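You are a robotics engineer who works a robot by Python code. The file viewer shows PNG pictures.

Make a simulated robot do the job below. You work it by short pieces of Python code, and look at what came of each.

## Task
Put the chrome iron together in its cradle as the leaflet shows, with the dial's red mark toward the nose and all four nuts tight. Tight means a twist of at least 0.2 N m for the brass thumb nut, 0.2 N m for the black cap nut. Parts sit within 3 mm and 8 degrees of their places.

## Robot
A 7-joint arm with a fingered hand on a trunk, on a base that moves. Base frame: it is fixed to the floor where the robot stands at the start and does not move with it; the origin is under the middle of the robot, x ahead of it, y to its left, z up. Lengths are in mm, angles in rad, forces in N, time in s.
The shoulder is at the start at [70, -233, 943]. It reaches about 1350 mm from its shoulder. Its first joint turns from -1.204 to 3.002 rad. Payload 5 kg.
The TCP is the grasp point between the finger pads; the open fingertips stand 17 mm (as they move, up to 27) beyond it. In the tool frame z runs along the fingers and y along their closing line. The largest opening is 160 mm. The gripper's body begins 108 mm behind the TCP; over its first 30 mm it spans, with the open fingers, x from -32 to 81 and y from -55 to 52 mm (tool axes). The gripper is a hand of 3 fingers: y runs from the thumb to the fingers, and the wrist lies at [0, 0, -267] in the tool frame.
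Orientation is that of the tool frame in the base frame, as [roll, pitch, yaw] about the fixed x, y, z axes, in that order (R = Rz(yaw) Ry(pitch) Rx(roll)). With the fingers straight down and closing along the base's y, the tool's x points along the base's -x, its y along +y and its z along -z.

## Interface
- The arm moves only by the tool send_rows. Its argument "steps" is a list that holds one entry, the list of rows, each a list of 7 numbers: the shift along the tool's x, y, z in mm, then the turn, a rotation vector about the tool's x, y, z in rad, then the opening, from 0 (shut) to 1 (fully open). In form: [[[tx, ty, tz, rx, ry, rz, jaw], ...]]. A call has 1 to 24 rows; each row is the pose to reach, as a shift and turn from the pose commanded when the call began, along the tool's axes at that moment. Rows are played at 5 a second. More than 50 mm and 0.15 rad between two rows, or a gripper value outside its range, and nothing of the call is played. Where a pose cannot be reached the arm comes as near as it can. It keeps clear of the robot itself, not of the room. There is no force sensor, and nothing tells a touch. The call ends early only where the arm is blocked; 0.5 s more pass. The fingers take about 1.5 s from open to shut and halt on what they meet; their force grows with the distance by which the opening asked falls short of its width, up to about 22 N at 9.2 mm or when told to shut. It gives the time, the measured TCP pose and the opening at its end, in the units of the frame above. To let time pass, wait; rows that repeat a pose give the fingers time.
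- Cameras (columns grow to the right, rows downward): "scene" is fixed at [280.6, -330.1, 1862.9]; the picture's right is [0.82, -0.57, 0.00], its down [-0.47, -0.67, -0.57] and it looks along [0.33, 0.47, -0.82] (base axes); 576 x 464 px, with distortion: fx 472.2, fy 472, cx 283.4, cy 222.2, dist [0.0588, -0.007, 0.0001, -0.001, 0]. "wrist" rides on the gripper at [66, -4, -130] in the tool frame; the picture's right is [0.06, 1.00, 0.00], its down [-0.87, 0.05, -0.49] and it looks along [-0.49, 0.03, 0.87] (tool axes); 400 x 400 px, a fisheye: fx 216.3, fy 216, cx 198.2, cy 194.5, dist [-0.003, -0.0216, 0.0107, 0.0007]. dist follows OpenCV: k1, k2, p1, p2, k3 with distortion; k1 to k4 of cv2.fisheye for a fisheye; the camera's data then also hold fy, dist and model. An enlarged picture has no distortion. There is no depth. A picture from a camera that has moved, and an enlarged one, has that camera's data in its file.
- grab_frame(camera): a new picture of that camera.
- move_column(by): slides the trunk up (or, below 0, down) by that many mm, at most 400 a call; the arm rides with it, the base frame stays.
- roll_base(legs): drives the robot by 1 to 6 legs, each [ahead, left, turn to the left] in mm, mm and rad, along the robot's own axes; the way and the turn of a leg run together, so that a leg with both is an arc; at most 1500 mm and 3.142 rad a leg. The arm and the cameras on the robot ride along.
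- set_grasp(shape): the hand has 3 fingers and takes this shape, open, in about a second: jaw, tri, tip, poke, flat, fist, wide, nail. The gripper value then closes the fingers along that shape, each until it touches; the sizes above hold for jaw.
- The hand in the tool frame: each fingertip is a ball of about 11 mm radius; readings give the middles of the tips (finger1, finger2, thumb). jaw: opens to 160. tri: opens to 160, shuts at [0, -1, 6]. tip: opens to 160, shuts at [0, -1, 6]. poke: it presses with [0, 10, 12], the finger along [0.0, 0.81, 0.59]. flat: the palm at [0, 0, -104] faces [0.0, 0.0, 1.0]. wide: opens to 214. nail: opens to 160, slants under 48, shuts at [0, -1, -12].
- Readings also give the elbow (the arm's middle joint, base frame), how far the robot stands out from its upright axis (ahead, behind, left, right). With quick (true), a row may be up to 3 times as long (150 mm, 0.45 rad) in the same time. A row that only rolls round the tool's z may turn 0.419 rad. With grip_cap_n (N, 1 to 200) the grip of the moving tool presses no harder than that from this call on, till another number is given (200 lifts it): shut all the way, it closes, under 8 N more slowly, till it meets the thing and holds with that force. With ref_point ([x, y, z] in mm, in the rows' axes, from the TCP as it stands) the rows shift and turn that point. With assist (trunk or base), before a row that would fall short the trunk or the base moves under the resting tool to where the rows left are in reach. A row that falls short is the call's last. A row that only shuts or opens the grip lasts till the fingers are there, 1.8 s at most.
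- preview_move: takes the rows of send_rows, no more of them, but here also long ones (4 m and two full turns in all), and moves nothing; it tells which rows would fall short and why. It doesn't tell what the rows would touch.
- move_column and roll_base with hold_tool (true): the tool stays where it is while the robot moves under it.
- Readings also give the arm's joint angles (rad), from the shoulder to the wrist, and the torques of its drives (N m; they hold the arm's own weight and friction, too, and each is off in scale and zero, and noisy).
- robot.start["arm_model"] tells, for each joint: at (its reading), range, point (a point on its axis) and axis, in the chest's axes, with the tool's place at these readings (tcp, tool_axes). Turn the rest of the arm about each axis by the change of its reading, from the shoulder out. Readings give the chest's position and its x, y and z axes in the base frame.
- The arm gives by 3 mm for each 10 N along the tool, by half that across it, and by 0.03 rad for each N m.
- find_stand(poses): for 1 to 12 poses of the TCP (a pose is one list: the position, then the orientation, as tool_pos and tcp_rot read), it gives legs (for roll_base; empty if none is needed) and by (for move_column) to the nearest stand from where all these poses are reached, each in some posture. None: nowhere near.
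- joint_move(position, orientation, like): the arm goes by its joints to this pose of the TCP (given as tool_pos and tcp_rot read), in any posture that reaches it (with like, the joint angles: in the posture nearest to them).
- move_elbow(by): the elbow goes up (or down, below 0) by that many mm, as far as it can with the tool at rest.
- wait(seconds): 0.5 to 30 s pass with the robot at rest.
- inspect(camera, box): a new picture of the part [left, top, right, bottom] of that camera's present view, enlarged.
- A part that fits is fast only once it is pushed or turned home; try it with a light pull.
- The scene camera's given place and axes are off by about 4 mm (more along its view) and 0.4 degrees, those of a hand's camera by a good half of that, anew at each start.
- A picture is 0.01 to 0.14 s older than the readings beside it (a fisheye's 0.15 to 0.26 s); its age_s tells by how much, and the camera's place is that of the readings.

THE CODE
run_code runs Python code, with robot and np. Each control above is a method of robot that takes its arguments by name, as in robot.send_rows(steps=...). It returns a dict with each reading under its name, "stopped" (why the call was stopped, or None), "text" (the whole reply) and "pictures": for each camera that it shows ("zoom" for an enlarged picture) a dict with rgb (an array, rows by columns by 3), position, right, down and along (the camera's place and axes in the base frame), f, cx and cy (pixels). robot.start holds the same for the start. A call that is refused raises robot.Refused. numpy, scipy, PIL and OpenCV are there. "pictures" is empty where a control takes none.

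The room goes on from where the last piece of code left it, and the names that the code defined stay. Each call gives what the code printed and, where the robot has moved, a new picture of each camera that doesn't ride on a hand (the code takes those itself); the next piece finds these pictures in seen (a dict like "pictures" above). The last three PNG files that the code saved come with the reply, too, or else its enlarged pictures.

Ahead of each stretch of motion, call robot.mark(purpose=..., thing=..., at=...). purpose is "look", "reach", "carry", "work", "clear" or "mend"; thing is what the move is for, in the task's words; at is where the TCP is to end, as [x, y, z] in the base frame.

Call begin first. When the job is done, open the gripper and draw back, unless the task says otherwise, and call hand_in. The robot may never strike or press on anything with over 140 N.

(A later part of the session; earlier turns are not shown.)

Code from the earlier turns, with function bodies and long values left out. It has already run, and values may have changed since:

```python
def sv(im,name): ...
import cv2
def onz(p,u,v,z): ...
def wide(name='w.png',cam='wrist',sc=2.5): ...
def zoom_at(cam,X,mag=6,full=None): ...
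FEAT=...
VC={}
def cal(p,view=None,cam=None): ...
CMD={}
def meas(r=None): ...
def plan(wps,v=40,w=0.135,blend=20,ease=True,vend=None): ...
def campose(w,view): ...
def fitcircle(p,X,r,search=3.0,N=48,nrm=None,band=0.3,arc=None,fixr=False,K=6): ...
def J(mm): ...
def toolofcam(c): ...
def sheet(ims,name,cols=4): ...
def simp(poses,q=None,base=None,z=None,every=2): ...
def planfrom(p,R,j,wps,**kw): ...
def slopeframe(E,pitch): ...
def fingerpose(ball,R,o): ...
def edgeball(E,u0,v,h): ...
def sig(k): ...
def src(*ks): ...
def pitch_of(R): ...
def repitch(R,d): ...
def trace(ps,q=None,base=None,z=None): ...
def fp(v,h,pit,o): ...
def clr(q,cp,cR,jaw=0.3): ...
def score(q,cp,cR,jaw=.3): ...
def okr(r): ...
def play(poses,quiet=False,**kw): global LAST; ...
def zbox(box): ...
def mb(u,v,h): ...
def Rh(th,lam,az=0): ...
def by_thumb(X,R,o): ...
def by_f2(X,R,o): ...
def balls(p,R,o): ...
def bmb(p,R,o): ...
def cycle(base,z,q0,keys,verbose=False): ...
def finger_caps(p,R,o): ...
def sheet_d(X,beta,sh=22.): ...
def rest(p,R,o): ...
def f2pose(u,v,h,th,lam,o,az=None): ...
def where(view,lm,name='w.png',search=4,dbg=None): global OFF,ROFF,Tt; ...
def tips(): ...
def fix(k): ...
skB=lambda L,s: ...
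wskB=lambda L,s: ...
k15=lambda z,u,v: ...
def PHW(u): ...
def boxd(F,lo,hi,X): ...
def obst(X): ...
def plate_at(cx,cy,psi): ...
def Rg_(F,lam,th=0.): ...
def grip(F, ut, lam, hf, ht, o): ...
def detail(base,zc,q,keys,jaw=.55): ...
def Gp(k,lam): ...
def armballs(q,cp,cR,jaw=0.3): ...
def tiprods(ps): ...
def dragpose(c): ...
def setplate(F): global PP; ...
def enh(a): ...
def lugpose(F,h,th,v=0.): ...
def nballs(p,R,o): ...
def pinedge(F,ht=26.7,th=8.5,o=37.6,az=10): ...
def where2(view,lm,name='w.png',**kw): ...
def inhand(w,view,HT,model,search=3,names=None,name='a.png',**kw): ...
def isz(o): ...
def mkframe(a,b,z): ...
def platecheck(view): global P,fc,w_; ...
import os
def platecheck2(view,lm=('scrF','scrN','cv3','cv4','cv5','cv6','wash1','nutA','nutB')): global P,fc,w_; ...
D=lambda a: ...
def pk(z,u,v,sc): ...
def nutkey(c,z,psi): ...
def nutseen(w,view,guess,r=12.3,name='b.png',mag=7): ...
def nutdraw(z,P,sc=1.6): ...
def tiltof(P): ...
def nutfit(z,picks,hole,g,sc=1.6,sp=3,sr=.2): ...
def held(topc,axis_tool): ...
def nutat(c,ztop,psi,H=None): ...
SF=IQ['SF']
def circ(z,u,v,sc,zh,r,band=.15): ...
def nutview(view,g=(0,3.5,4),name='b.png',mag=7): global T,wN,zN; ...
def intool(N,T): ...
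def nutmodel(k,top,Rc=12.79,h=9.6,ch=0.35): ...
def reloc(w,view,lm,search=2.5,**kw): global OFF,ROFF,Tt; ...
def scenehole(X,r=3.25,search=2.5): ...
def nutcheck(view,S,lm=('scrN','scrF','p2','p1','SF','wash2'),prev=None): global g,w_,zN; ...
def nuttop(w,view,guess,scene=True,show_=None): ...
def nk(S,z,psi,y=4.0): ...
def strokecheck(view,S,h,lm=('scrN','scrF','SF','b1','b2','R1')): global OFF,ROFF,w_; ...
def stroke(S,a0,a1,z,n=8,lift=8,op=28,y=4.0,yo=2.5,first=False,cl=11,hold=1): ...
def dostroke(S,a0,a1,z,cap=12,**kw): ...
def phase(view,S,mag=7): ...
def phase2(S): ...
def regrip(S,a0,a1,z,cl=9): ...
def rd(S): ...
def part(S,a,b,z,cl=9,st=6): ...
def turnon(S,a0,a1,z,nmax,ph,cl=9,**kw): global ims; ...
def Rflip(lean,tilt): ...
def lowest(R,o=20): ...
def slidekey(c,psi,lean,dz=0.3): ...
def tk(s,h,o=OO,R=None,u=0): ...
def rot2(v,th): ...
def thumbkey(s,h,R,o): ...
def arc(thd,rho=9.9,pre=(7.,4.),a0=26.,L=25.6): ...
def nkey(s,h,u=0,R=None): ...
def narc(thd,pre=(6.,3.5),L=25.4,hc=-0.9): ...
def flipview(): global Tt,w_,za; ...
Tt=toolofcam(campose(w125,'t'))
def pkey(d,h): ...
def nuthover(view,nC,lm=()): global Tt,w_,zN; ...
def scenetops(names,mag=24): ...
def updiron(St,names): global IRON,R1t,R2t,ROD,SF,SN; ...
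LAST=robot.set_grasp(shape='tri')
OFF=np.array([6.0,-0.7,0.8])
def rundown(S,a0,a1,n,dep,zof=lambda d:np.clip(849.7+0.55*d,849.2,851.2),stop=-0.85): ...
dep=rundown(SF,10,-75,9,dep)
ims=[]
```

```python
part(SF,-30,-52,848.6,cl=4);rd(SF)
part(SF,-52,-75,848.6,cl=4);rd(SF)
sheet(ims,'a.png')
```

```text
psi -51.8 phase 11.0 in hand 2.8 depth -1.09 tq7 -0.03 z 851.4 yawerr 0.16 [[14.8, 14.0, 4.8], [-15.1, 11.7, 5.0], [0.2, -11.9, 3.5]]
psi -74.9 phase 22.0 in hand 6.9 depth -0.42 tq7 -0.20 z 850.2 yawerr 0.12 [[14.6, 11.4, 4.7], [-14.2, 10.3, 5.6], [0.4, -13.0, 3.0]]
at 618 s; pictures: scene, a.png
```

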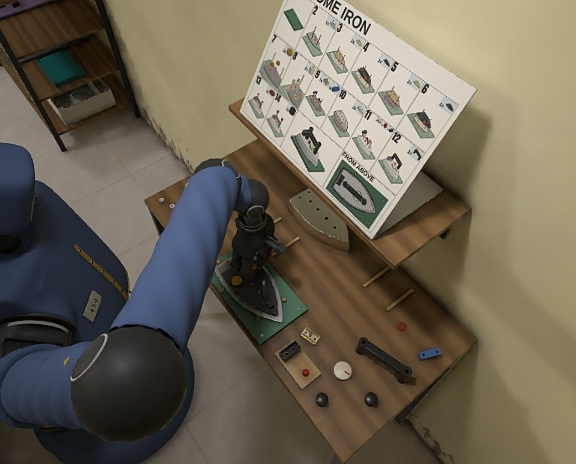

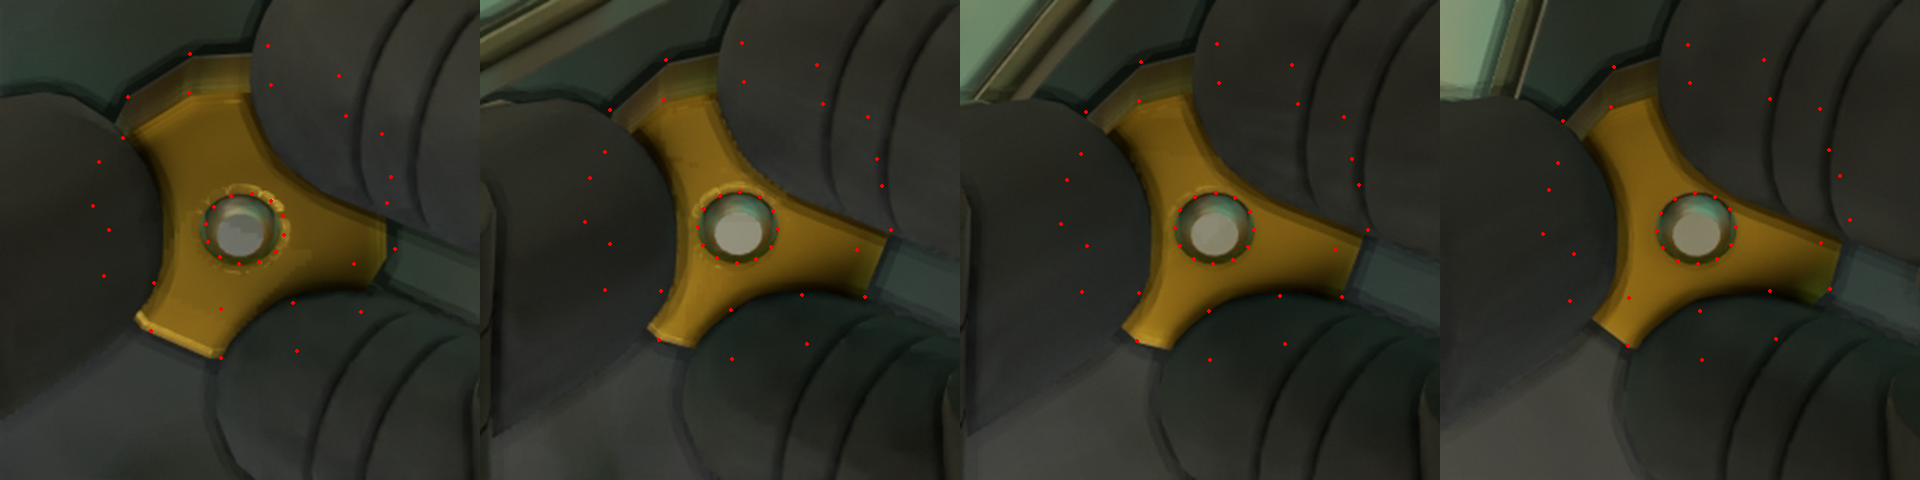

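```python
ims=[]
regrip(SF,10,-75,848.4,cl=4);rd(SF)
part(SF,10,-12,848.4,cl=4);rd(SF)
part(SF,-12,-32,848.4,cl=4);rd(SF)
sheet(ims,'a.png')
```

```text
psi 9.9 phase 5.0 in hand 25.1 depth -0.89 tq7 -0.23 z 852.5 yawerr -0.20 [[14.8, 14.9, 4.9], [-13.6, 13.5, 3.8], [0.4, -7.2, -0.8]]
psi -11.5 phase 15.5 in hand 27.0 depth 1.56 tq7 0.04 z 851.6 yawerr 0.49 [[14.8, 14.9, 4.9], [-14.9, 13.3, 4.0], [0.4, -7.2, -0.8]]
psi -31.3 phase 5.5 in hand 6.8 depth 1.73 tq7 0.18 z 852.3 yawerr 0.61 [[14.7, 15.3, 6.3], [-14.6, 12.6, 3.8], [0.0, -7.3, -1.1]]
at 625 s; pictures: scene, a.png
```

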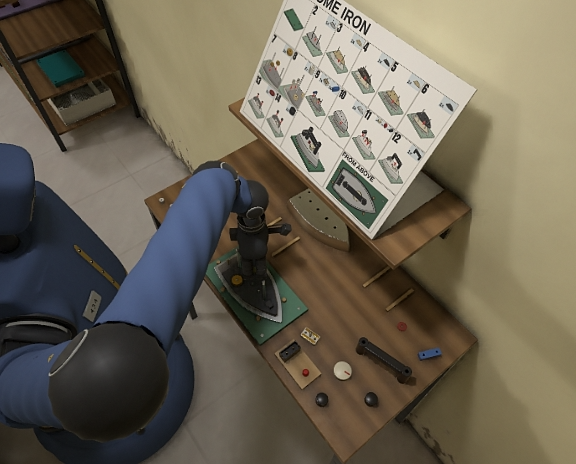

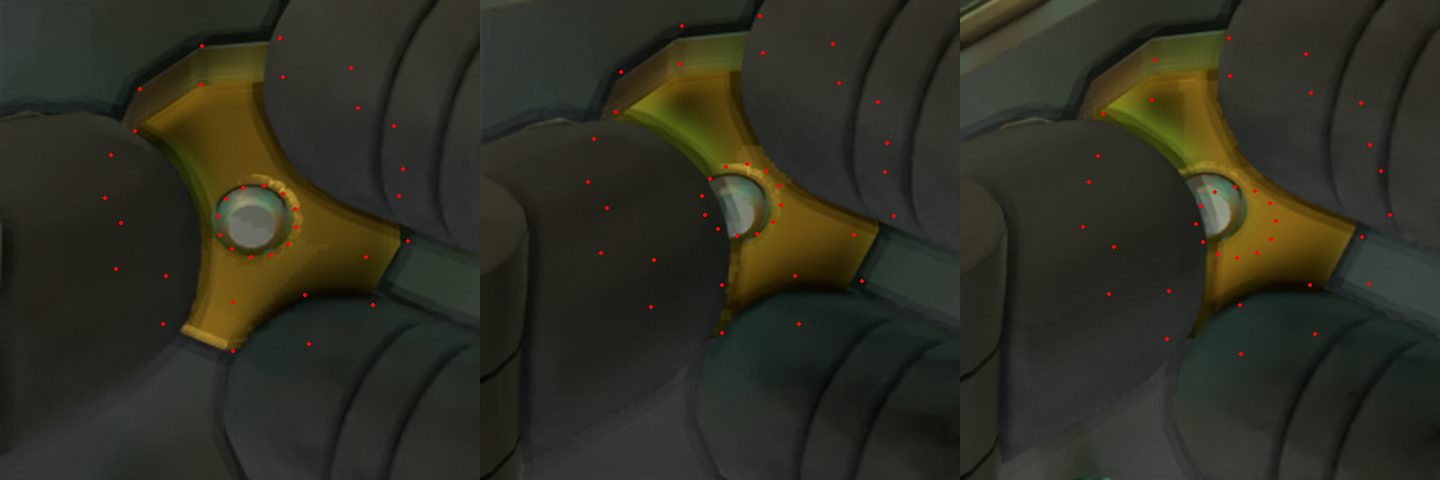

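```python
part(SF,-32,-50,848.4,cl=4);rd(SF)
if LAST['joint torques'][6]<0.45:
    part(SF,-50,-66,848.4,cl=4);rd(SF)
sheet(ims[-3:],'a.png')
```

```text
psi -49.3 phase 5.5 in hand 24.8 depth -0.76 tq7 0.15 z 852.6 yawerr 0.68 [[14.7, 15.3, 6.3], [-14.6, 12.6, 3.8], [-0.4, -8.0, -0.5]]
psi -65.2 phase 27.5 in hand 2.7 depth -1.19 tq7 0.23 z 852.7 yawerr 0.75 [[14.7, 15.3, 6.3], [-14.6, 12.6, 3.8], [-0.4, -8.0, -0.5]]
at 627 s; pictures: scene, a.png
```

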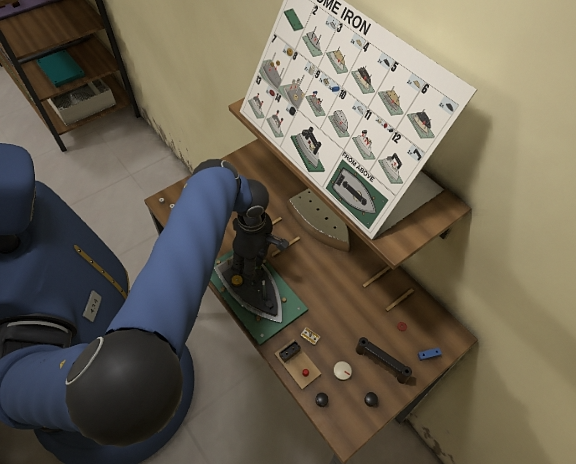

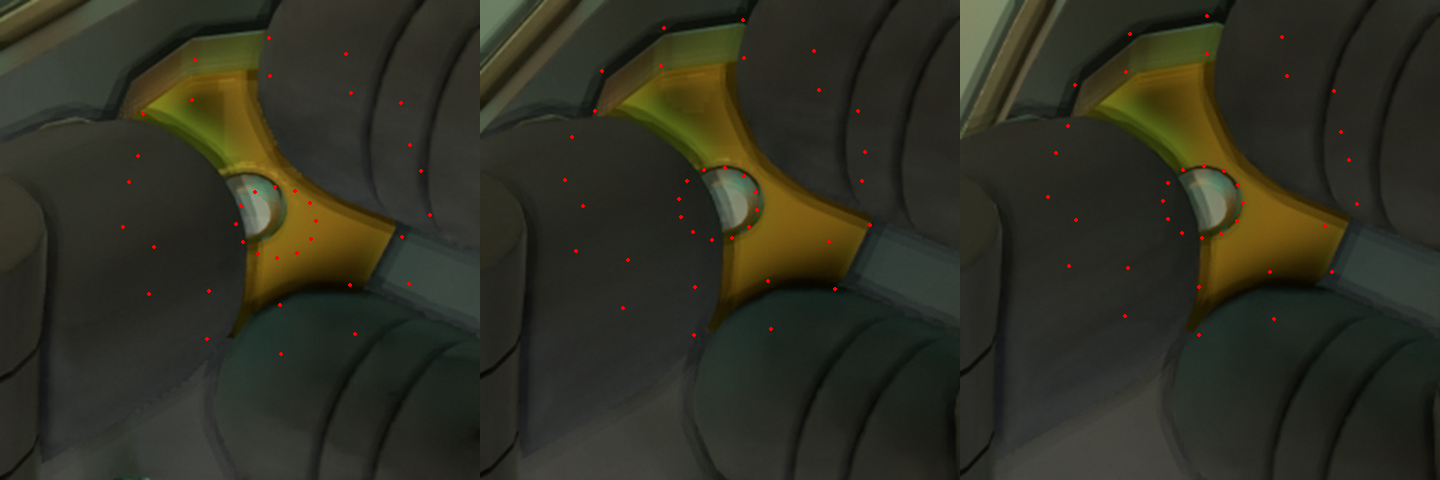

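```python
part(SF,-66,-77,848.4,cl=4);rd(SF)
if LAST['joint torques'][6]<0.45:
    regrip(SF,10,-77,848.4,cl=4);rd(SF)
    part(SF,10,-10,848.4,cl=4);rd(SF)
sheet(ims[-3:],'a.png')
```

```text
psi -76.2 phase 20.0 in hand 6.2 depth 1.71 tq7 0.35 z 853.6 yawerr 0.80 [[15.1, 14.0, 6.3], [-14.6, 12.6, 3.8], [-0.4, -8.0, -0.5]]
psi 10.0 phase 13.5 in hand 3.5 depth 1.89 tq7 -0.18 z 853.8 yawerr -0.08 [[15.3, 16.9, 7.4], [-14.2, 15.0, 6.6], [0.7, -5.9, -1.7]]
psi -9.1 phase 1.0 in hand 10.1 depth 2.47 tq7 0.18 z 853.7 yawerr 0.84 [[15.3, 16.9, 7.4], [-14.2, 15.0, 6.6], [0.7, -5.9, -1.7]]
at 633 s; pictures: scene, a.png
```

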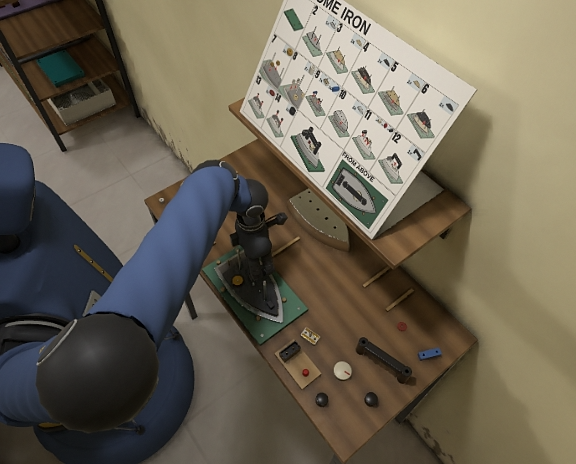

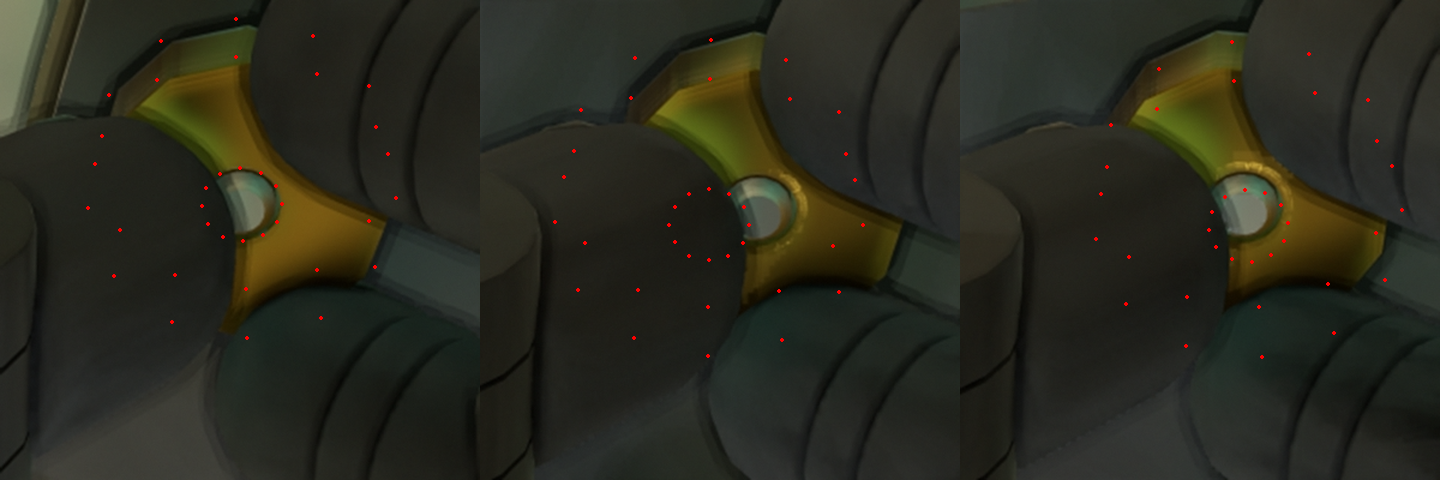

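```python
part(SF,-10,-26,848.4,cl=4);rd(SF)
if LAST['joint torques'][6]<0.45:
    part(SF,-26,-42,848.4,cl=4);rd(SF)
sheet(ims[-3:],'a.png')
```

```text
psi -25.0 phase 7.0 in hand 2.0 depth 2.35 tq7 0.31 z 853.9 yawerr 0.86 [[15.6, 16.3, 6.6], [-15.7, 15.9, 6.4], [0.6, -5.4, -2.0]]
psi -40.9 phase 23.5 in hand 4.4 depth -0.91 tq7 0.30 z 853.9 yawerr 1.10 [[14.8, 14.7, 6.3], [-14.6, 17.5, 6.7], [0.6, -5.4, -2.0]]
at 635 s; pictures: scene, a.png
```

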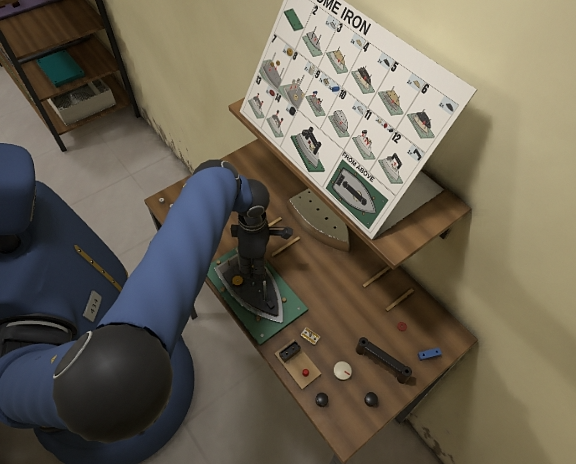

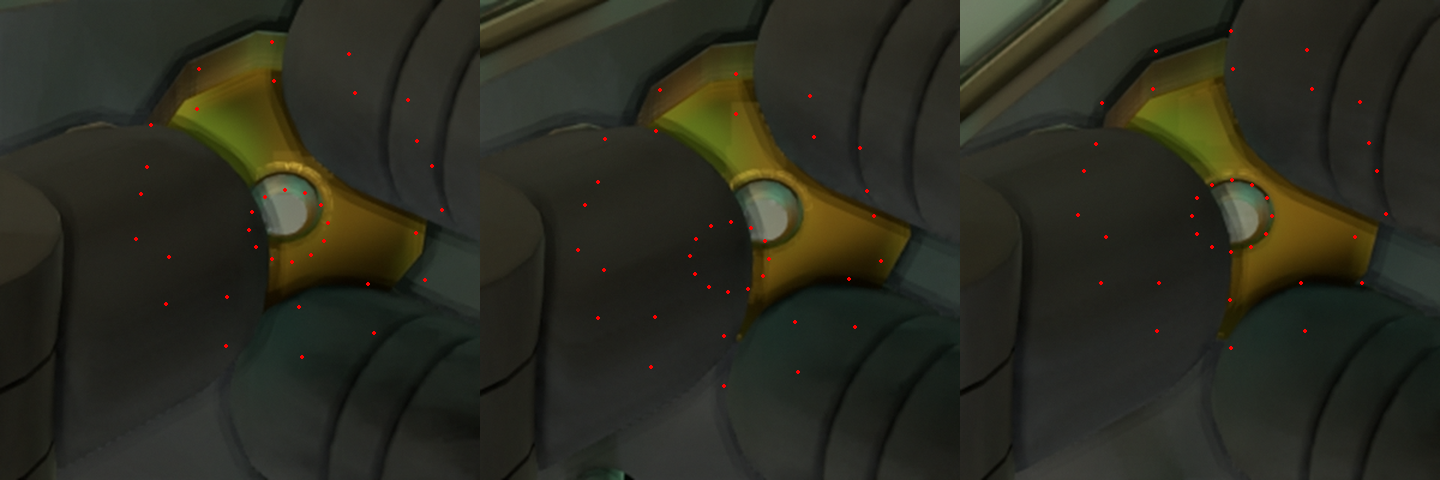

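```python
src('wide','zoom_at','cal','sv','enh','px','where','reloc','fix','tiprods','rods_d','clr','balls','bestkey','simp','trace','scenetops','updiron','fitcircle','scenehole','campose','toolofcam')
r=robot.inspect(camera='scene',box=[270,62,330,122]);a=r['pictures']['zoom']['rgb']
r=robot.inspect(camera='scene',box=[290,72,350,132]);b=r['pictures']['zoom']['rgb']
r=robot.inspect(camera='scene',box=[145,180,195,230]);c=r['pictures']['zoom']['rgb']
print(a.shape)
sheet([cv2.resize(m,None,fx=1.3,fy=1.3,interpolation=cv2.INTER_CUBIC) for m in (a,b,c)],'a.png',3)
```

```text
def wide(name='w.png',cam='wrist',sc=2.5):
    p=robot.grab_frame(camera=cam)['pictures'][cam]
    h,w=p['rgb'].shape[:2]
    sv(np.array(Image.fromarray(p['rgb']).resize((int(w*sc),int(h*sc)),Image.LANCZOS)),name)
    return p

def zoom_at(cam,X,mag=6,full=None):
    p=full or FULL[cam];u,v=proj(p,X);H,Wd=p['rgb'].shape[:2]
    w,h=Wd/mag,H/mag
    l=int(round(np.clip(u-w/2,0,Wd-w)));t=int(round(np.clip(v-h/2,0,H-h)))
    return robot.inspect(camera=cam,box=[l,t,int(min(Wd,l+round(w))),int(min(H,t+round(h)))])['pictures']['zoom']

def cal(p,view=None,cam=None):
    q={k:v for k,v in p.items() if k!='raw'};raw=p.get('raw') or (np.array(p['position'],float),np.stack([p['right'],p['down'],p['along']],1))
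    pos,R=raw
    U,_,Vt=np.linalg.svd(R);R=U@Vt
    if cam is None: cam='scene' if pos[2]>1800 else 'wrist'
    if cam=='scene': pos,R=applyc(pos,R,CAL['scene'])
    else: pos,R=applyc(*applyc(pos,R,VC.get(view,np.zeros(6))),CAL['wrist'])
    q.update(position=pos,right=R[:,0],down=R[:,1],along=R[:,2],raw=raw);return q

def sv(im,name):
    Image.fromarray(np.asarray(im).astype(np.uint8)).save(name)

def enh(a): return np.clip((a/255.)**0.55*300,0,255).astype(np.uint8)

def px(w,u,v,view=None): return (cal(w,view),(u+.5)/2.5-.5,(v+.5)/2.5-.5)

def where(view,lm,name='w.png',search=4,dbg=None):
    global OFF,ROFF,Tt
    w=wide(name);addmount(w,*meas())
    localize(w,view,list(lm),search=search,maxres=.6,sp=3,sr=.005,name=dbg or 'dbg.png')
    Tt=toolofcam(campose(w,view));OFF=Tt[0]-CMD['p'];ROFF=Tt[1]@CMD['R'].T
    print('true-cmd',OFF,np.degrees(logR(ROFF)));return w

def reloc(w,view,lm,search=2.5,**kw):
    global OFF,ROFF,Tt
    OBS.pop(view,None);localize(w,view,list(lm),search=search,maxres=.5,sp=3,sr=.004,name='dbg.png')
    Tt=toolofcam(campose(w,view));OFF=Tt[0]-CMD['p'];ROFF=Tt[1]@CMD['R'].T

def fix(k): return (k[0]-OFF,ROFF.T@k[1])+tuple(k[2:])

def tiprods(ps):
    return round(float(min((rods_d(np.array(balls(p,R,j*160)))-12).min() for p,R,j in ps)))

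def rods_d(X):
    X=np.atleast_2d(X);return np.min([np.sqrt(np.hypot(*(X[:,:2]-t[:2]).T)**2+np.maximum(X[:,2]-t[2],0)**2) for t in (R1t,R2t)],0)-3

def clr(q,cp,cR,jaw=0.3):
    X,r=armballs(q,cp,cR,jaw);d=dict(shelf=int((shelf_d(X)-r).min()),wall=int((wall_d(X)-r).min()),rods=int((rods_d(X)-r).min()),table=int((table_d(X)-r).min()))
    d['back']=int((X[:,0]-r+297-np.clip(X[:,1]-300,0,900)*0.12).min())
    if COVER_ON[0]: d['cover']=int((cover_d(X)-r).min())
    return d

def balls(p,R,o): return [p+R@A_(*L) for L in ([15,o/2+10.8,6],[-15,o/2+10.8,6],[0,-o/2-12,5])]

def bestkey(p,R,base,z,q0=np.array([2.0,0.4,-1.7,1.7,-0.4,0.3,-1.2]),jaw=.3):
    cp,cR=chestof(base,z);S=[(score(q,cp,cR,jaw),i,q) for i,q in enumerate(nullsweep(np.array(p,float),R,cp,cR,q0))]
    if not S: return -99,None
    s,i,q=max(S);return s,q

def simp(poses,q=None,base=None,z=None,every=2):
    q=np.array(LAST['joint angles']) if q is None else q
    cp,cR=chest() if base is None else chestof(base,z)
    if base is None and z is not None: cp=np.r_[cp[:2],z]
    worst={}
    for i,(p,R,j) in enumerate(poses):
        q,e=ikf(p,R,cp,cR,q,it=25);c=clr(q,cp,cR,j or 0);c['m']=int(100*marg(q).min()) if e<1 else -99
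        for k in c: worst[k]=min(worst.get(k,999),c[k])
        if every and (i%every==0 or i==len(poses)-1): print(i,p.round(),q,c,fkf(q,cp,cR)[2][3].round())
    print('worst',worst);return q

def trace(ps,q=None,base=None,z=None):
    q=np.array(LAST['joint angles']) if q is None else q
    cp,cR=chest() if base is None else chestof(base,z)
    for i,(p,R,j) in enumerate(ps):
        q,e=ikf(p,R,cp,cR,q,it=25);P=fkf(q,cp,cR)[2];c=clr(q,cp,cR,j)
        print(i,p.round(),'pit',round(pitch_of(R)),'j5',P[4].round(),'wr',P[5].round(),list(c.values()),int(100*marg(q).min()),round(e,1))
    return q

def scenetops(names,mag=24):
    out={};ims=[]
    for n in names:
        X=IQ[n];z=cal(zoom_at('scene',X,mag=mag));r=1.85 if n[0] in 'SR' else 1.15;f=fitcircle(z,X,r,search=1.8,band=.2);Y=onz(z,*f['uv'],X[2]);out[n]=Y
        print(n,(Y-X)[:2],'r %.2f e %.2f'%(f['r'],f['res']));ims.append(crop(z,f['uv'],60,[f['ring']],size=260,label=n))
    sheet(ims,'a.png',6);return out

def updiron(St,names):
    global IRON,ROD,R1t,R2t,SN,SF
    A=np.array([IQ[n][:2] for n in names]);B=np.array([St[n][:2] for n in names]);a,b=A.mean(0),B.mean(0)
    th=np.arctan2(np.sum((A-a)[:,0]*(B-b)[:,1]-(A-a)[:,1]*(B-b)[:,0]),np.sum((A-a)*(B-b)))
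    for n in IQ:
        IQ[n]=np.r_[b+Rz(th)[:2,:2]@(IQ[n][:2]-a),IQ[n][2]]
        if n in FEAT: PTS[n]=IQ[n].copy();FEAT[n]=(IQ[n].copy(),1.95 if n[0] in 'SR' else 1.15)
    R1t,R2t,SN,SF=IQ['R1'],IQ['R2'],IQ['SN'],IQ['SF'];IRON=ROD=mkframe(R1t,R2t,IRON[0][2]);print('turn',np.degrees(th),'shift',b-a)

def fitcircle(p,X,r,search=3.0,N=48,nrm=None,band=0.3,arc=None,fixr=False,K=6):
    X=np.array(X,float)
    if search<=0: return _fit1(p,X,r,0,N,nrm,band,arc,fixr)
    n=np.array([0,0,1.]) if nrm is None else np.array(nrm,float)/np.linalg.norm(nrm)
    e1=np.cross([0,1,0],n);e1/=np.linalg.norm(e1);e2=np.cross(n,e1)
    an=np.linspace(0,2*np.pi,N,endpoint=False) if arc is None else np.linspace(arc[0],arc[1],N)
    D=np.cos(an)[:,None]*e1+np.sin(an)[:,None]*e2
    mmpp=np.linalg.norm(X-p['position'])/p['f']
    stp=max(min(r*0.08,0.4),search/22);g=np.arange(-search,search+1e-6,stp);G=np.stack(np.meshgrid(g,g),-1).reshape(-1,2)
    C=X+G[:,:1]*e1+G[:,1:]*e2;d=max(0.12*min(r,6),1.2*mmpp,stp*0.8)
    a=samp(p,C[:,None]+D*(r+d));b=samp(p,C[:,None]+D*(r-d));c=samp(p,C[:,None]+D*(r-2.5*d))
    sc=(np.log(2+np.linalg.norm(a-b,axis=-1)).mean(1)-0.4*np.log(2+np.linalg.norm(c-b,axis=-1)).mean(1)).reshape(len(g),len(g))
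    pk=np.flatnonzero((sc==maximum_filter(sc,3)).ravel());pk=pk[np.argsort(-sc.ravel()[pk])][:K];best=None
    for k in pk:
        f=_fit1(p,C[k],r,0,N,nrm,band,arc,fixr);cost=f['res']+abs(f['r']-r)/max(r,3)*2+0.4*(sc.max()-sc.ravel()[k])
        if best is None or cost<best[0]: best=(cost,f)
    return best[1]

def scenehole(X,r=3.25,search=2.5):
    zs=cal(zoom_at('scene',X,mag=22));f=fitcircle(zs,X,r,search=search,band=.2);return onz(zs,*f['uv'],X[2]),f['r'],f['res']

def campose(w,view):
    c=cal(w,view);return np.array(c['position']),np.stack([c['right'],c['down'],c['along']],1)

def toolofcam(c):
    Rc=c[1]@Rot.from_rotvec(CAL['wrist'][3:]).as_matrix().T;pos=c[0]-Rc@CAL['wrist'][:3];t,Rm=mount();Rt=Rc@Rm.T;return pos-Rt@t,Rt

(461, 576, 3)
at 635 s; pictures: none, as the robot has not moved
```

View a.png

```text
The path a.png is not an absolute path, it should start with `/`. Maybe you meant /a.png?
```

```python
print(os.getcwd())
def scz(box): return robot.inspect(camera='scene',box=box)['pictures']['zoom']['rgb']
a=scz([255,35,315,85]);b=scz([275,55,335,105]);c=scz([300,75,360,125]);d=scz([145,180,195,220])
sheet([cv2.resize(m,None,fx=1.5,fy=1.5,interpolation=cv2.INTER_CUBIC) for m in (a,b,c,d)],'a.png',2)
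```

```text
/workdir/runs/start0
at 635 s; pictures: a.png
```

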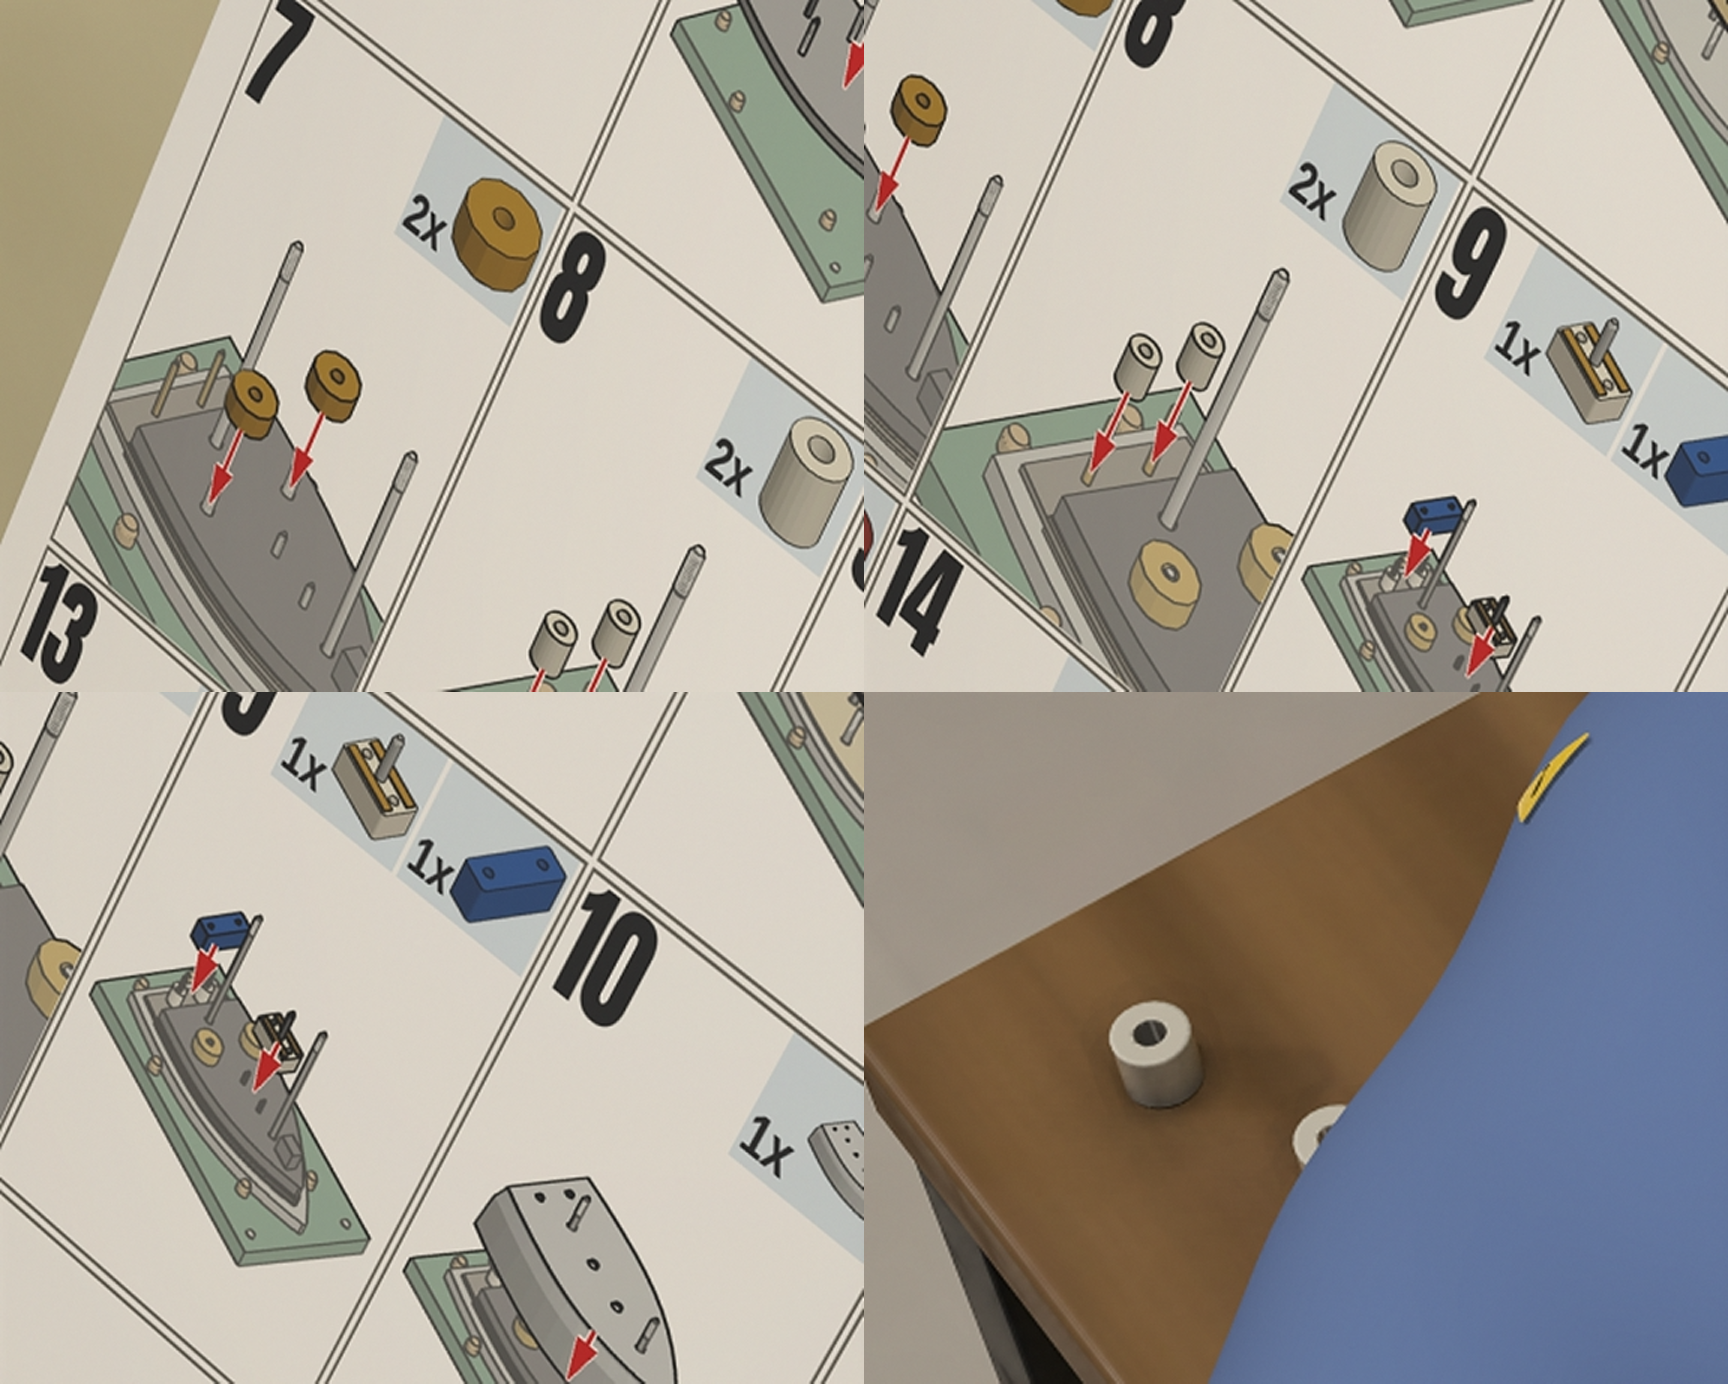

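```python
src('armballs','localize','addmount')
print({k:FEAT[k] for k in FEAT if k in('b1','b2','wash2','eN','eF','R1','SN','SF','p1','p2','scrN','scrF')}, list(FEAT))
def bk(B,z,psi,y=5.1,x=0): R=D(psi);return fix((np.r_[B[:2],z]-R@[x,y,0],R))
B2=FEAT['b2'][0];B1=FEAT['b1'][0]
k0=nk(SF,849.5,-42);k1=nk(SF,852,-42,2.5);k2=nk(SF,952,-48,2.5)
kb=bk(B2,842,-64)
ps=[k0+(J(16),),k1+(J(26),)]+planfrom(k1[0],k1[1],J(26),[k2+(J(26),),(np.r_[535,270,955],D(-56),J(24)),(kb[0]+[2,-12,35],kb[1],J(20)),kb+(J(20),22)],v=42)
print(len(ps),tiprods(ps));simp(ps,every=3)
```

```text
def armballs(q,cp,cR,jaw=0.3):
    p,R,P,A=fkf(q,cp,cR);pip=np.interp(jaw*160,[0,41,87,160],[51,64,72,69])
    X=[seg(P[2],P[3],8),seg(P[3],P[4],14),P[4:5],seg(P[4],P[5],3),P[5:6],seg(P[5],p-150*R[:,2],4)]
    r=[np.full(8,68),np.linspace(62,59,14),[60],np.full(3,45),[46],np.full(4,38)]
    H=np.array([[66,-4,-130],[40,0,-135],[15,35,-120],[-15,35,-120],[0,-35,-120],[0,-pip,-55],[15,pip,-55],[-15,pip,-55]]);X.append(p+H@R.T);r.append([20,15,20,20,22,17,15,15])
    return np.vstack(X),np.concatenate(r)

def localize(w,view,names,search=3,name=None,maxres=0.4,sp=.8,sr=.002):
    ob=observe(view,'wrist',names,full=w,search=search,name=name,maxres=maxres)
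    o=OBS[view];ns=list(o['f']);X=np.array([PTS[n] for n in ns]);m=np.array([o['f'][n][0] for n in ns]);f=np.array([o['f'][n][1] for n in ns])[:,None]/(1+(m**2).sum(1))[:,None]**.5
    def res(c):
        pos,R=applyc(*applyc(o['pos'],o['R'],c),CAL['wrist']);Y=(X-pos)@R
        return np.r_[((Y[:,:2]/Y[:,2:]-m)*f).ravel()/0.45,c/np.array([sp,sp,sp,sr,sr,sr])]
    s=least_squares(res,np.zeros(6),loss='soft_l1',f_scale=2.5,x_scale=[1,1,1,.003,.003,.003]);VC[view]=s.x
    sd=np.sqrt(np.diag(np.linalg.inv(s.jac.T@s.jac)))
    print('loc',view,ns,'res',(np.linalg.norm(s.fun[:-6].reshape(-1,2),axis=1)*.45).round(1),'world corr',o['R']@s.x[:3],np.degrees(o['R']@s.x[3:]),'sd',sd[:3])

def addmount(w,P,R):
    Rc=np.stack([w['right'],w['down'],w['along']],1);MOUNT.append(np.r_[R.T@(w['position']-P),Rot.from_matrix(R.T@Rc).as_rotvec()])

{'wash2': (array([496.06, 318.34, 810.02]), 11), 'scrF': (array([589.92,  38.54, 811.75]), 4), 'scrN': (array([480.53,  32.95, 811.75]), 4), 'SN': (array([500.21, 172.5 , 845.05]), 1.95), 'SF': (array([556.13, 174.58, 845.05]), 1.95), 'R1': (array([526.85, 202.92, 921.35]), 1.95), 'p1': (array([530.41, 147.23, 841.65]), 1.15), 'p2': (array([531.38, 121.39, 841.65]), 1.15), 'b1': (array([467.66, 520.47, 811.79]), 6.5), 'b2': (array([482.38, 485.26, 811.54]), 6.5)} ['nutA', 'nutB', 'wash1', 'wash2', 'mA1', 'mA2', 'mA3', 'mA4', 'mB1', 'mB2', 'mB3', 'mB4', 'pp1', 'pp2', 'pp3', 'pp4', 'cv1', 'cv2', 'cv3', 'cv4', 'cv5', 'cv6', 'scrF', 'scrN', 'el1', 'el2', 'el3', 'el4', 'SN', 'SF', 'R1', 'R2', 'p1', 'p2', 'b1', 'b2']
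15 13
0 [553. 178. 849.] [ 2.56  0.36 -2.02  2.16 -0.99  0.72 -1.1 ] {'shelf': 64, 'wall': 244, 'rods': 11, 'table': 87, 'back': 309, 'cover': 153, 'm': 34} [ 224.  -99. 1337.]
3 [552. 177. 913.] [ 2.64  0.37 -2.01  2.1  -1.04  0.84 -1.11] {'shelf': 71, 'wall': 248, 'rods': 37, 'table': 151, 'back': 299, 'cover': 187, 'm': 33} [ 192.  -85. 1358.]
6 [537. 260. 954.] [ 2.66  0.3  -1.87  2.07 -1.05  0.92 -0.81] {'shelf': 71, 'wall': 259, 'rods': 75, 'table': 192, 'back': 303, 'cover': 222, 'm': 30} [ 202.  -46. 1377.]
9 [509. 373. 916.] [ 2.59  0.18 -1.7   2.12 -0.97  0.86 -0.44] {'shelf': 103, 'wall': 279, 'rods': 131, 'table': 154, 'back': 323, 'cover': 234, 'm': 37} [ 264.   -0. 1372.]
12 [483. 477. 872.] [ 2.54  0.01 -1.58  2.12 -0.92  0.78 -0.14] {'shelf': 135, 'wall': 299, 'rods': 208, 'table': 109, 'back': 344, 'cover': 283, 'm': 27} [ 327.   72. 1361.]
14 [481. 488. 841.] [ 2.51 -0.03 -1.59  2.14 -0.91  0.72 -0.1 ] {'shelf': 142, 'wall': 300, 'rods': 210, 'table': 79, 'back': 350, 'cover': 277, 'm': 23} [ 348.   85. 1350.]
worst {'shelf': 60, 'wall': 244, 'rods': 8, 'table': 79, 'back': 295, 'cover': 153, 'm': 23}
at 635 s; pictures: none, as the robot has not moved
```

```python
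robot.mark(purpose="clear",thing="brass thumb nut",at=[float(v) for v in k2[0]])
play(ps[:6],quiet=True)
robot.mark(purpose="reach",thing="white bead",at=[float(v) for v in bk(B2,816,-64)[0]])
play(ps[6:]+[ps[-1]])
w=where('bd1',['b1','b2','wash2'])
z=cal(zoom_at('wrist',B2,mag=5,full=cal(w,'bd1')),'bd1');sv(z['rgb'],'z.png')
```

```text
t 639.6 pos [486.4, 487.3, 842.8] rot [-3.139, -0.001, -1.113] open 20.8 stopped None
  q [ 2.51 -0.03 -1.59  2.14 -0.92  0.72 -0.11] elbow [347.4, 89.0, 1351.6] base [77.7, 437.4, -0.497] chest z 898.9 shelf: 238.0 186.0 186.0
  err [ 5.44 -0.89  1.6 ] [ 0.11 -0.16  0.18] {'shelf': 140, 'wall': 290, 'rods': 210, 'table': 82, 'back': 349, 'cover': 276}
loc bd1 ['b1', 'b2'] res [0.2 0.2] world corr [ 0.28 -0.09 -0.43] [ 0.01 -0.01  0.32] sd [0.82 0.87 0.62]
true-cmd [4.32 0.09 0.03] [ 0.06 -0.18  0.34]
at 640 s; pictures: scene, w.png, dbg.png, z.png
```

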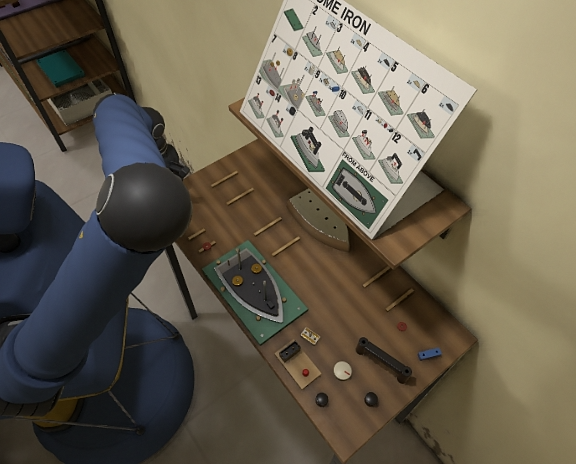

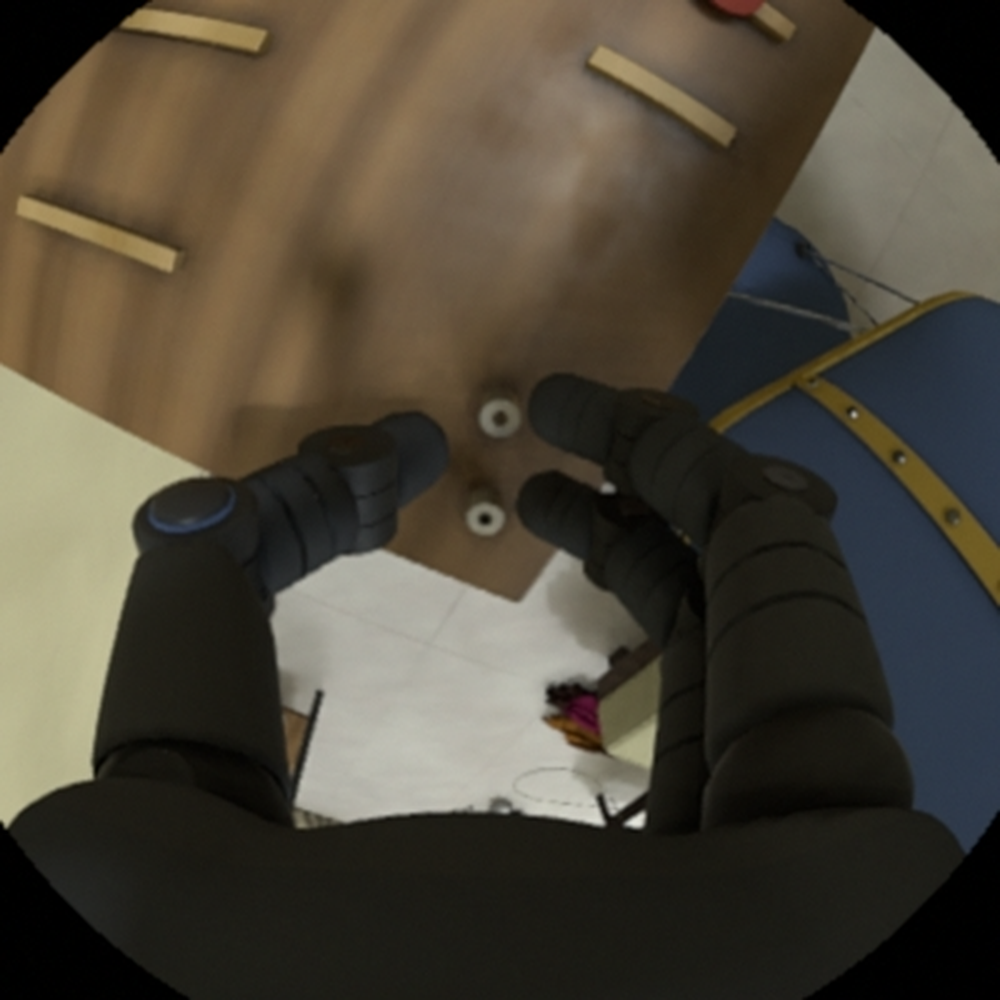

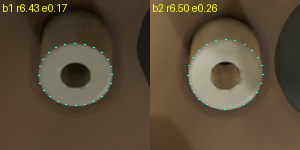

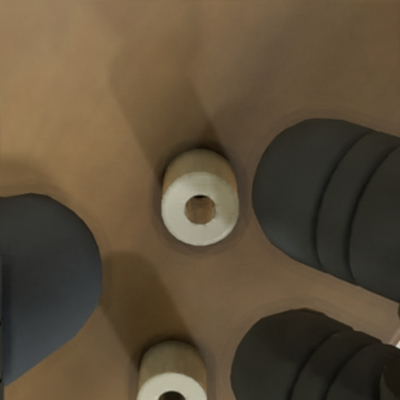

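```python
St=scenetops(['R1','R2','SN','SF','p1','p2','eN','eF']);os.rename('a.png','b.png')
k=bk(B2,817.3,-64,y=5.2)
ps=plan([k+(J(18),)],v=14)+[k+(J(18),)]
play(ps,quiet=True);print(meas()[0])
def cage(view='t',X=(0,5.2,4),mag=6):
    w=wide('w.png');os.remove('w.png');VC[view]=np.zeros(6);T=toolofcam(campose(w,view));Xw=T[0]+T[1]@np.array(X,float)
    z=cal(zoom_at('wrist',Xw,mag=mag,full=cal(w,view)),view);return w,T,z,Xw
w,T,z,X=cage();f=fitcircle(z,np.r_[X[:2],811.6],6.45,search=4,band=.3);C=onz(z,*f['uv'],811.6);print('bead in tool',T[1].T@(C-T[0]),f['r'],f['res'])
sv(cv2.resize(enh(z['rgb']),None,fx=2,fy=2),'z.png')
```

```text
R1 [ 0.78 -1.92] r 1.98 e 0.32
R2 [ 1.06 -2.13] r 1.98 e 0.28
SN [ 1.09 -2.21] r 1.97 e 0.17
SF [ 0.99 -1.91] r 1.96 e 0.20
p1 [-0.88 -1.72] r 1.18 e 0.58
p2 [-0.79 -1.81] r 1.25 e 0.49
eN [ 1.8  -1.53] r 1.20 e 0.33
eF [-1.6   2.21] r 1.18 e 0.52
[488.1 486.1 819.7]
bead in tool [-2.13  6.41  8.88] 6.53221636604006 0.2031763435482394
at 641 s; pictures: scene, b.png, z.png
```

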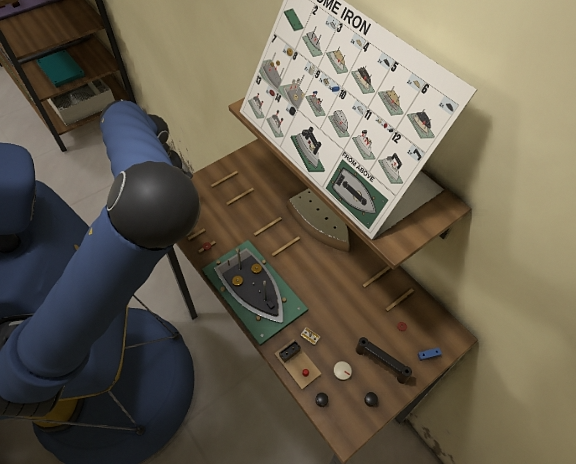

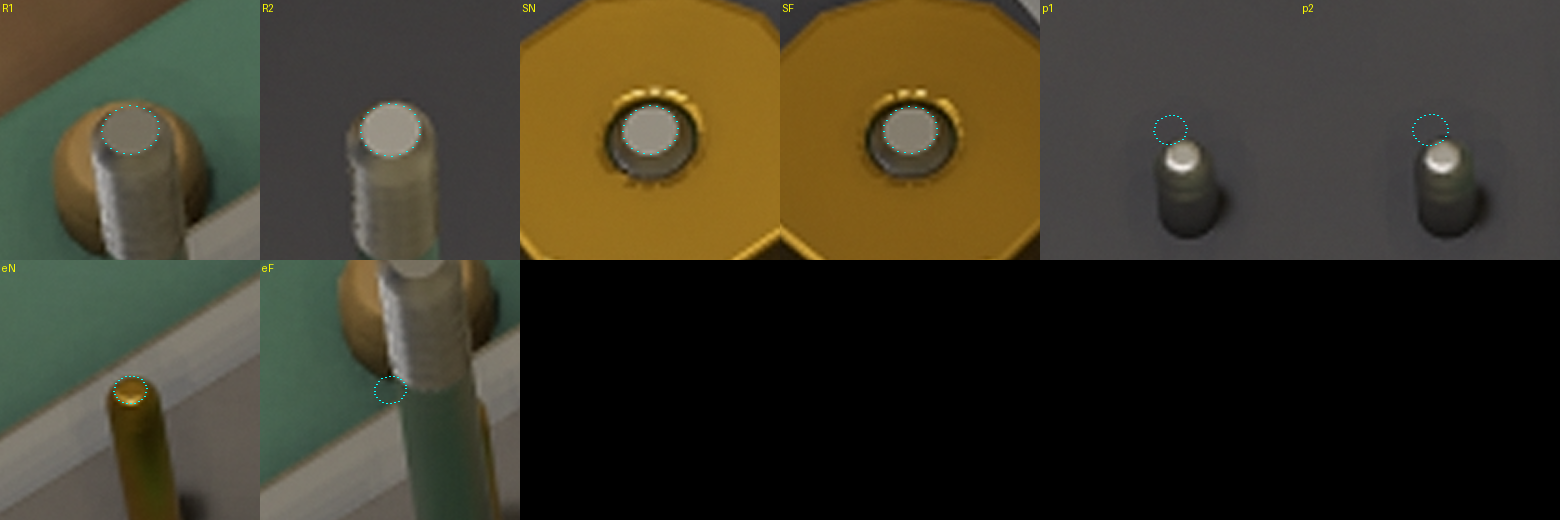

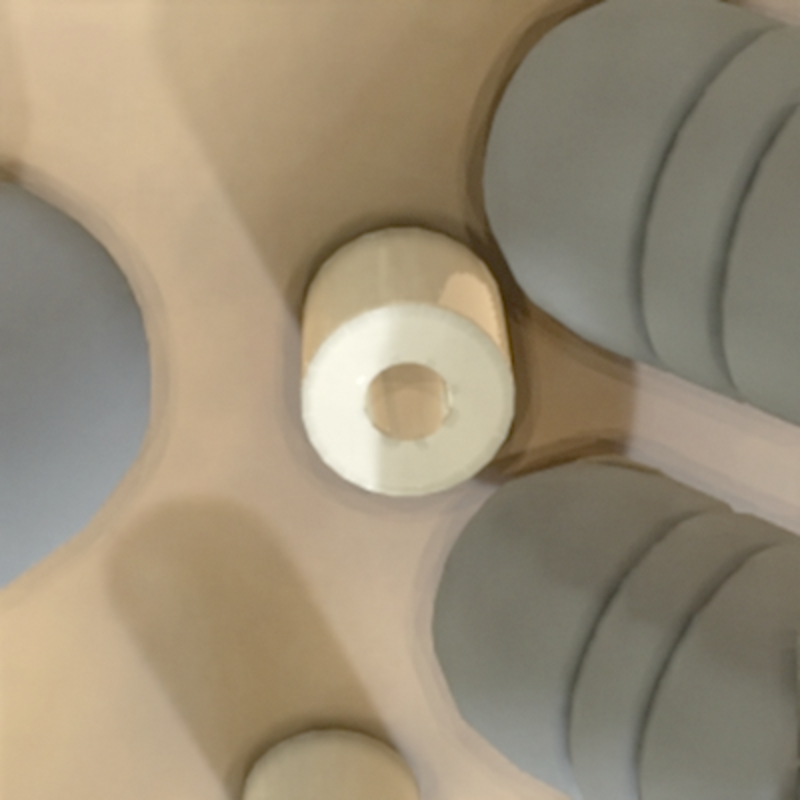

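```python
updiron(St,['R1','R2','SN','SF'])
VC['bd2']=np.zeros(6);reloc(w,'bd2',['b1','b2'],search=3);print(OFF,Tt[1].T@(B2-Tt[0]),Tt[0],meas()[0])
k=bk(B2,817.0,-64,y=5.2);print(k[0]-CMD['p'])
play([k+(J(14),),k+(J(9),),k+(J(5),),k+(0,),k+(0,)],quiet=True,grip_cap_n=3)
print(meas()[0],LAST['opening'],LAST['fingertips'])
w,T,z,X=cage();sv(cv2.resize(enh(z['rgb']),None,fx=2,fy=2),'z.png')
```

```text
turn 0.1472934214790687 shift [ 0.98 -2.04]
loc bd2 ['b1', 'b2'] res [0.2 0.2] world corr [ 0.11 -0.43 -1.91] [-0.01 -0.01  0.26] sd [0.59 0.62 0.57]
[ 5.79 -0.49  1.26] [-1.18  6.24  7.01] [488.52 486.95 818.53] [488.1 486.1 819.7]
[-1.47  0.58 -1.53]
[487.5 486.6 818.8] 10.6 [[14.9, 15.0, 5.3], [-15.0, 13.2, 5.7], [-0.1, -15.7, 3.7]]
at 643 s; pictures: scene, dbg.png, z.png
```

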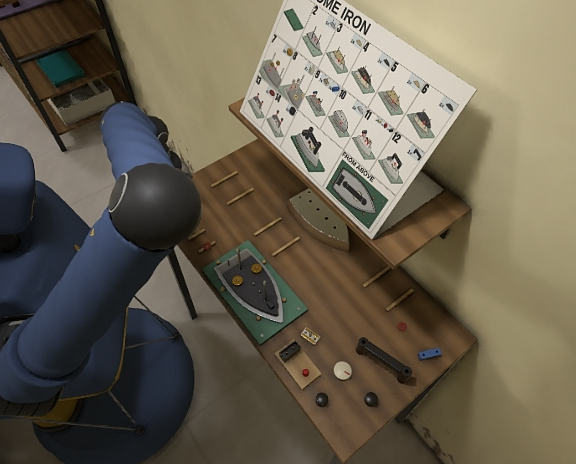

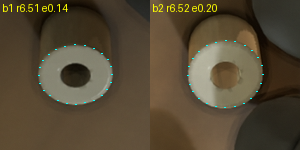

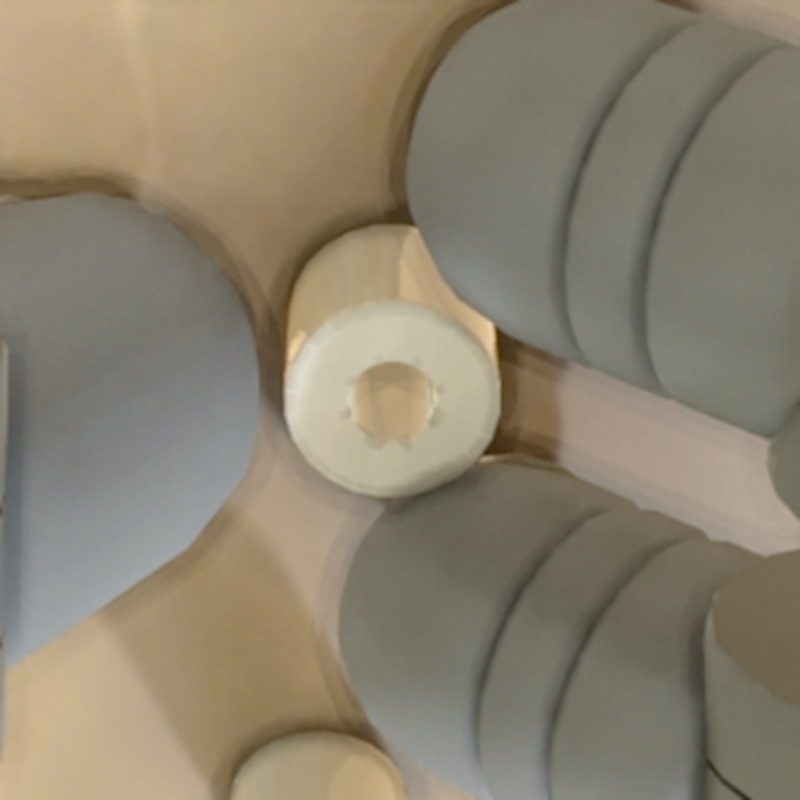

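```python
play([k+(0,)]*3,quiet=True,grip_cap_n=4)
print(meas()[0],LAST['opening'],LAST['fingertips'])
w,T,z,X=cage();sv(cv2.resize(enh(z['rgb']),None,fx=2,fy=2),'z.png')
```

```text
[487.7 486.6 818.7] 6.2 [[15.0, 13.4, 6.2], [-14.7, 11.1, 4.9], [0.0, -13.0, 3.5]]
at 644 s; pictures: scene, z.png
```

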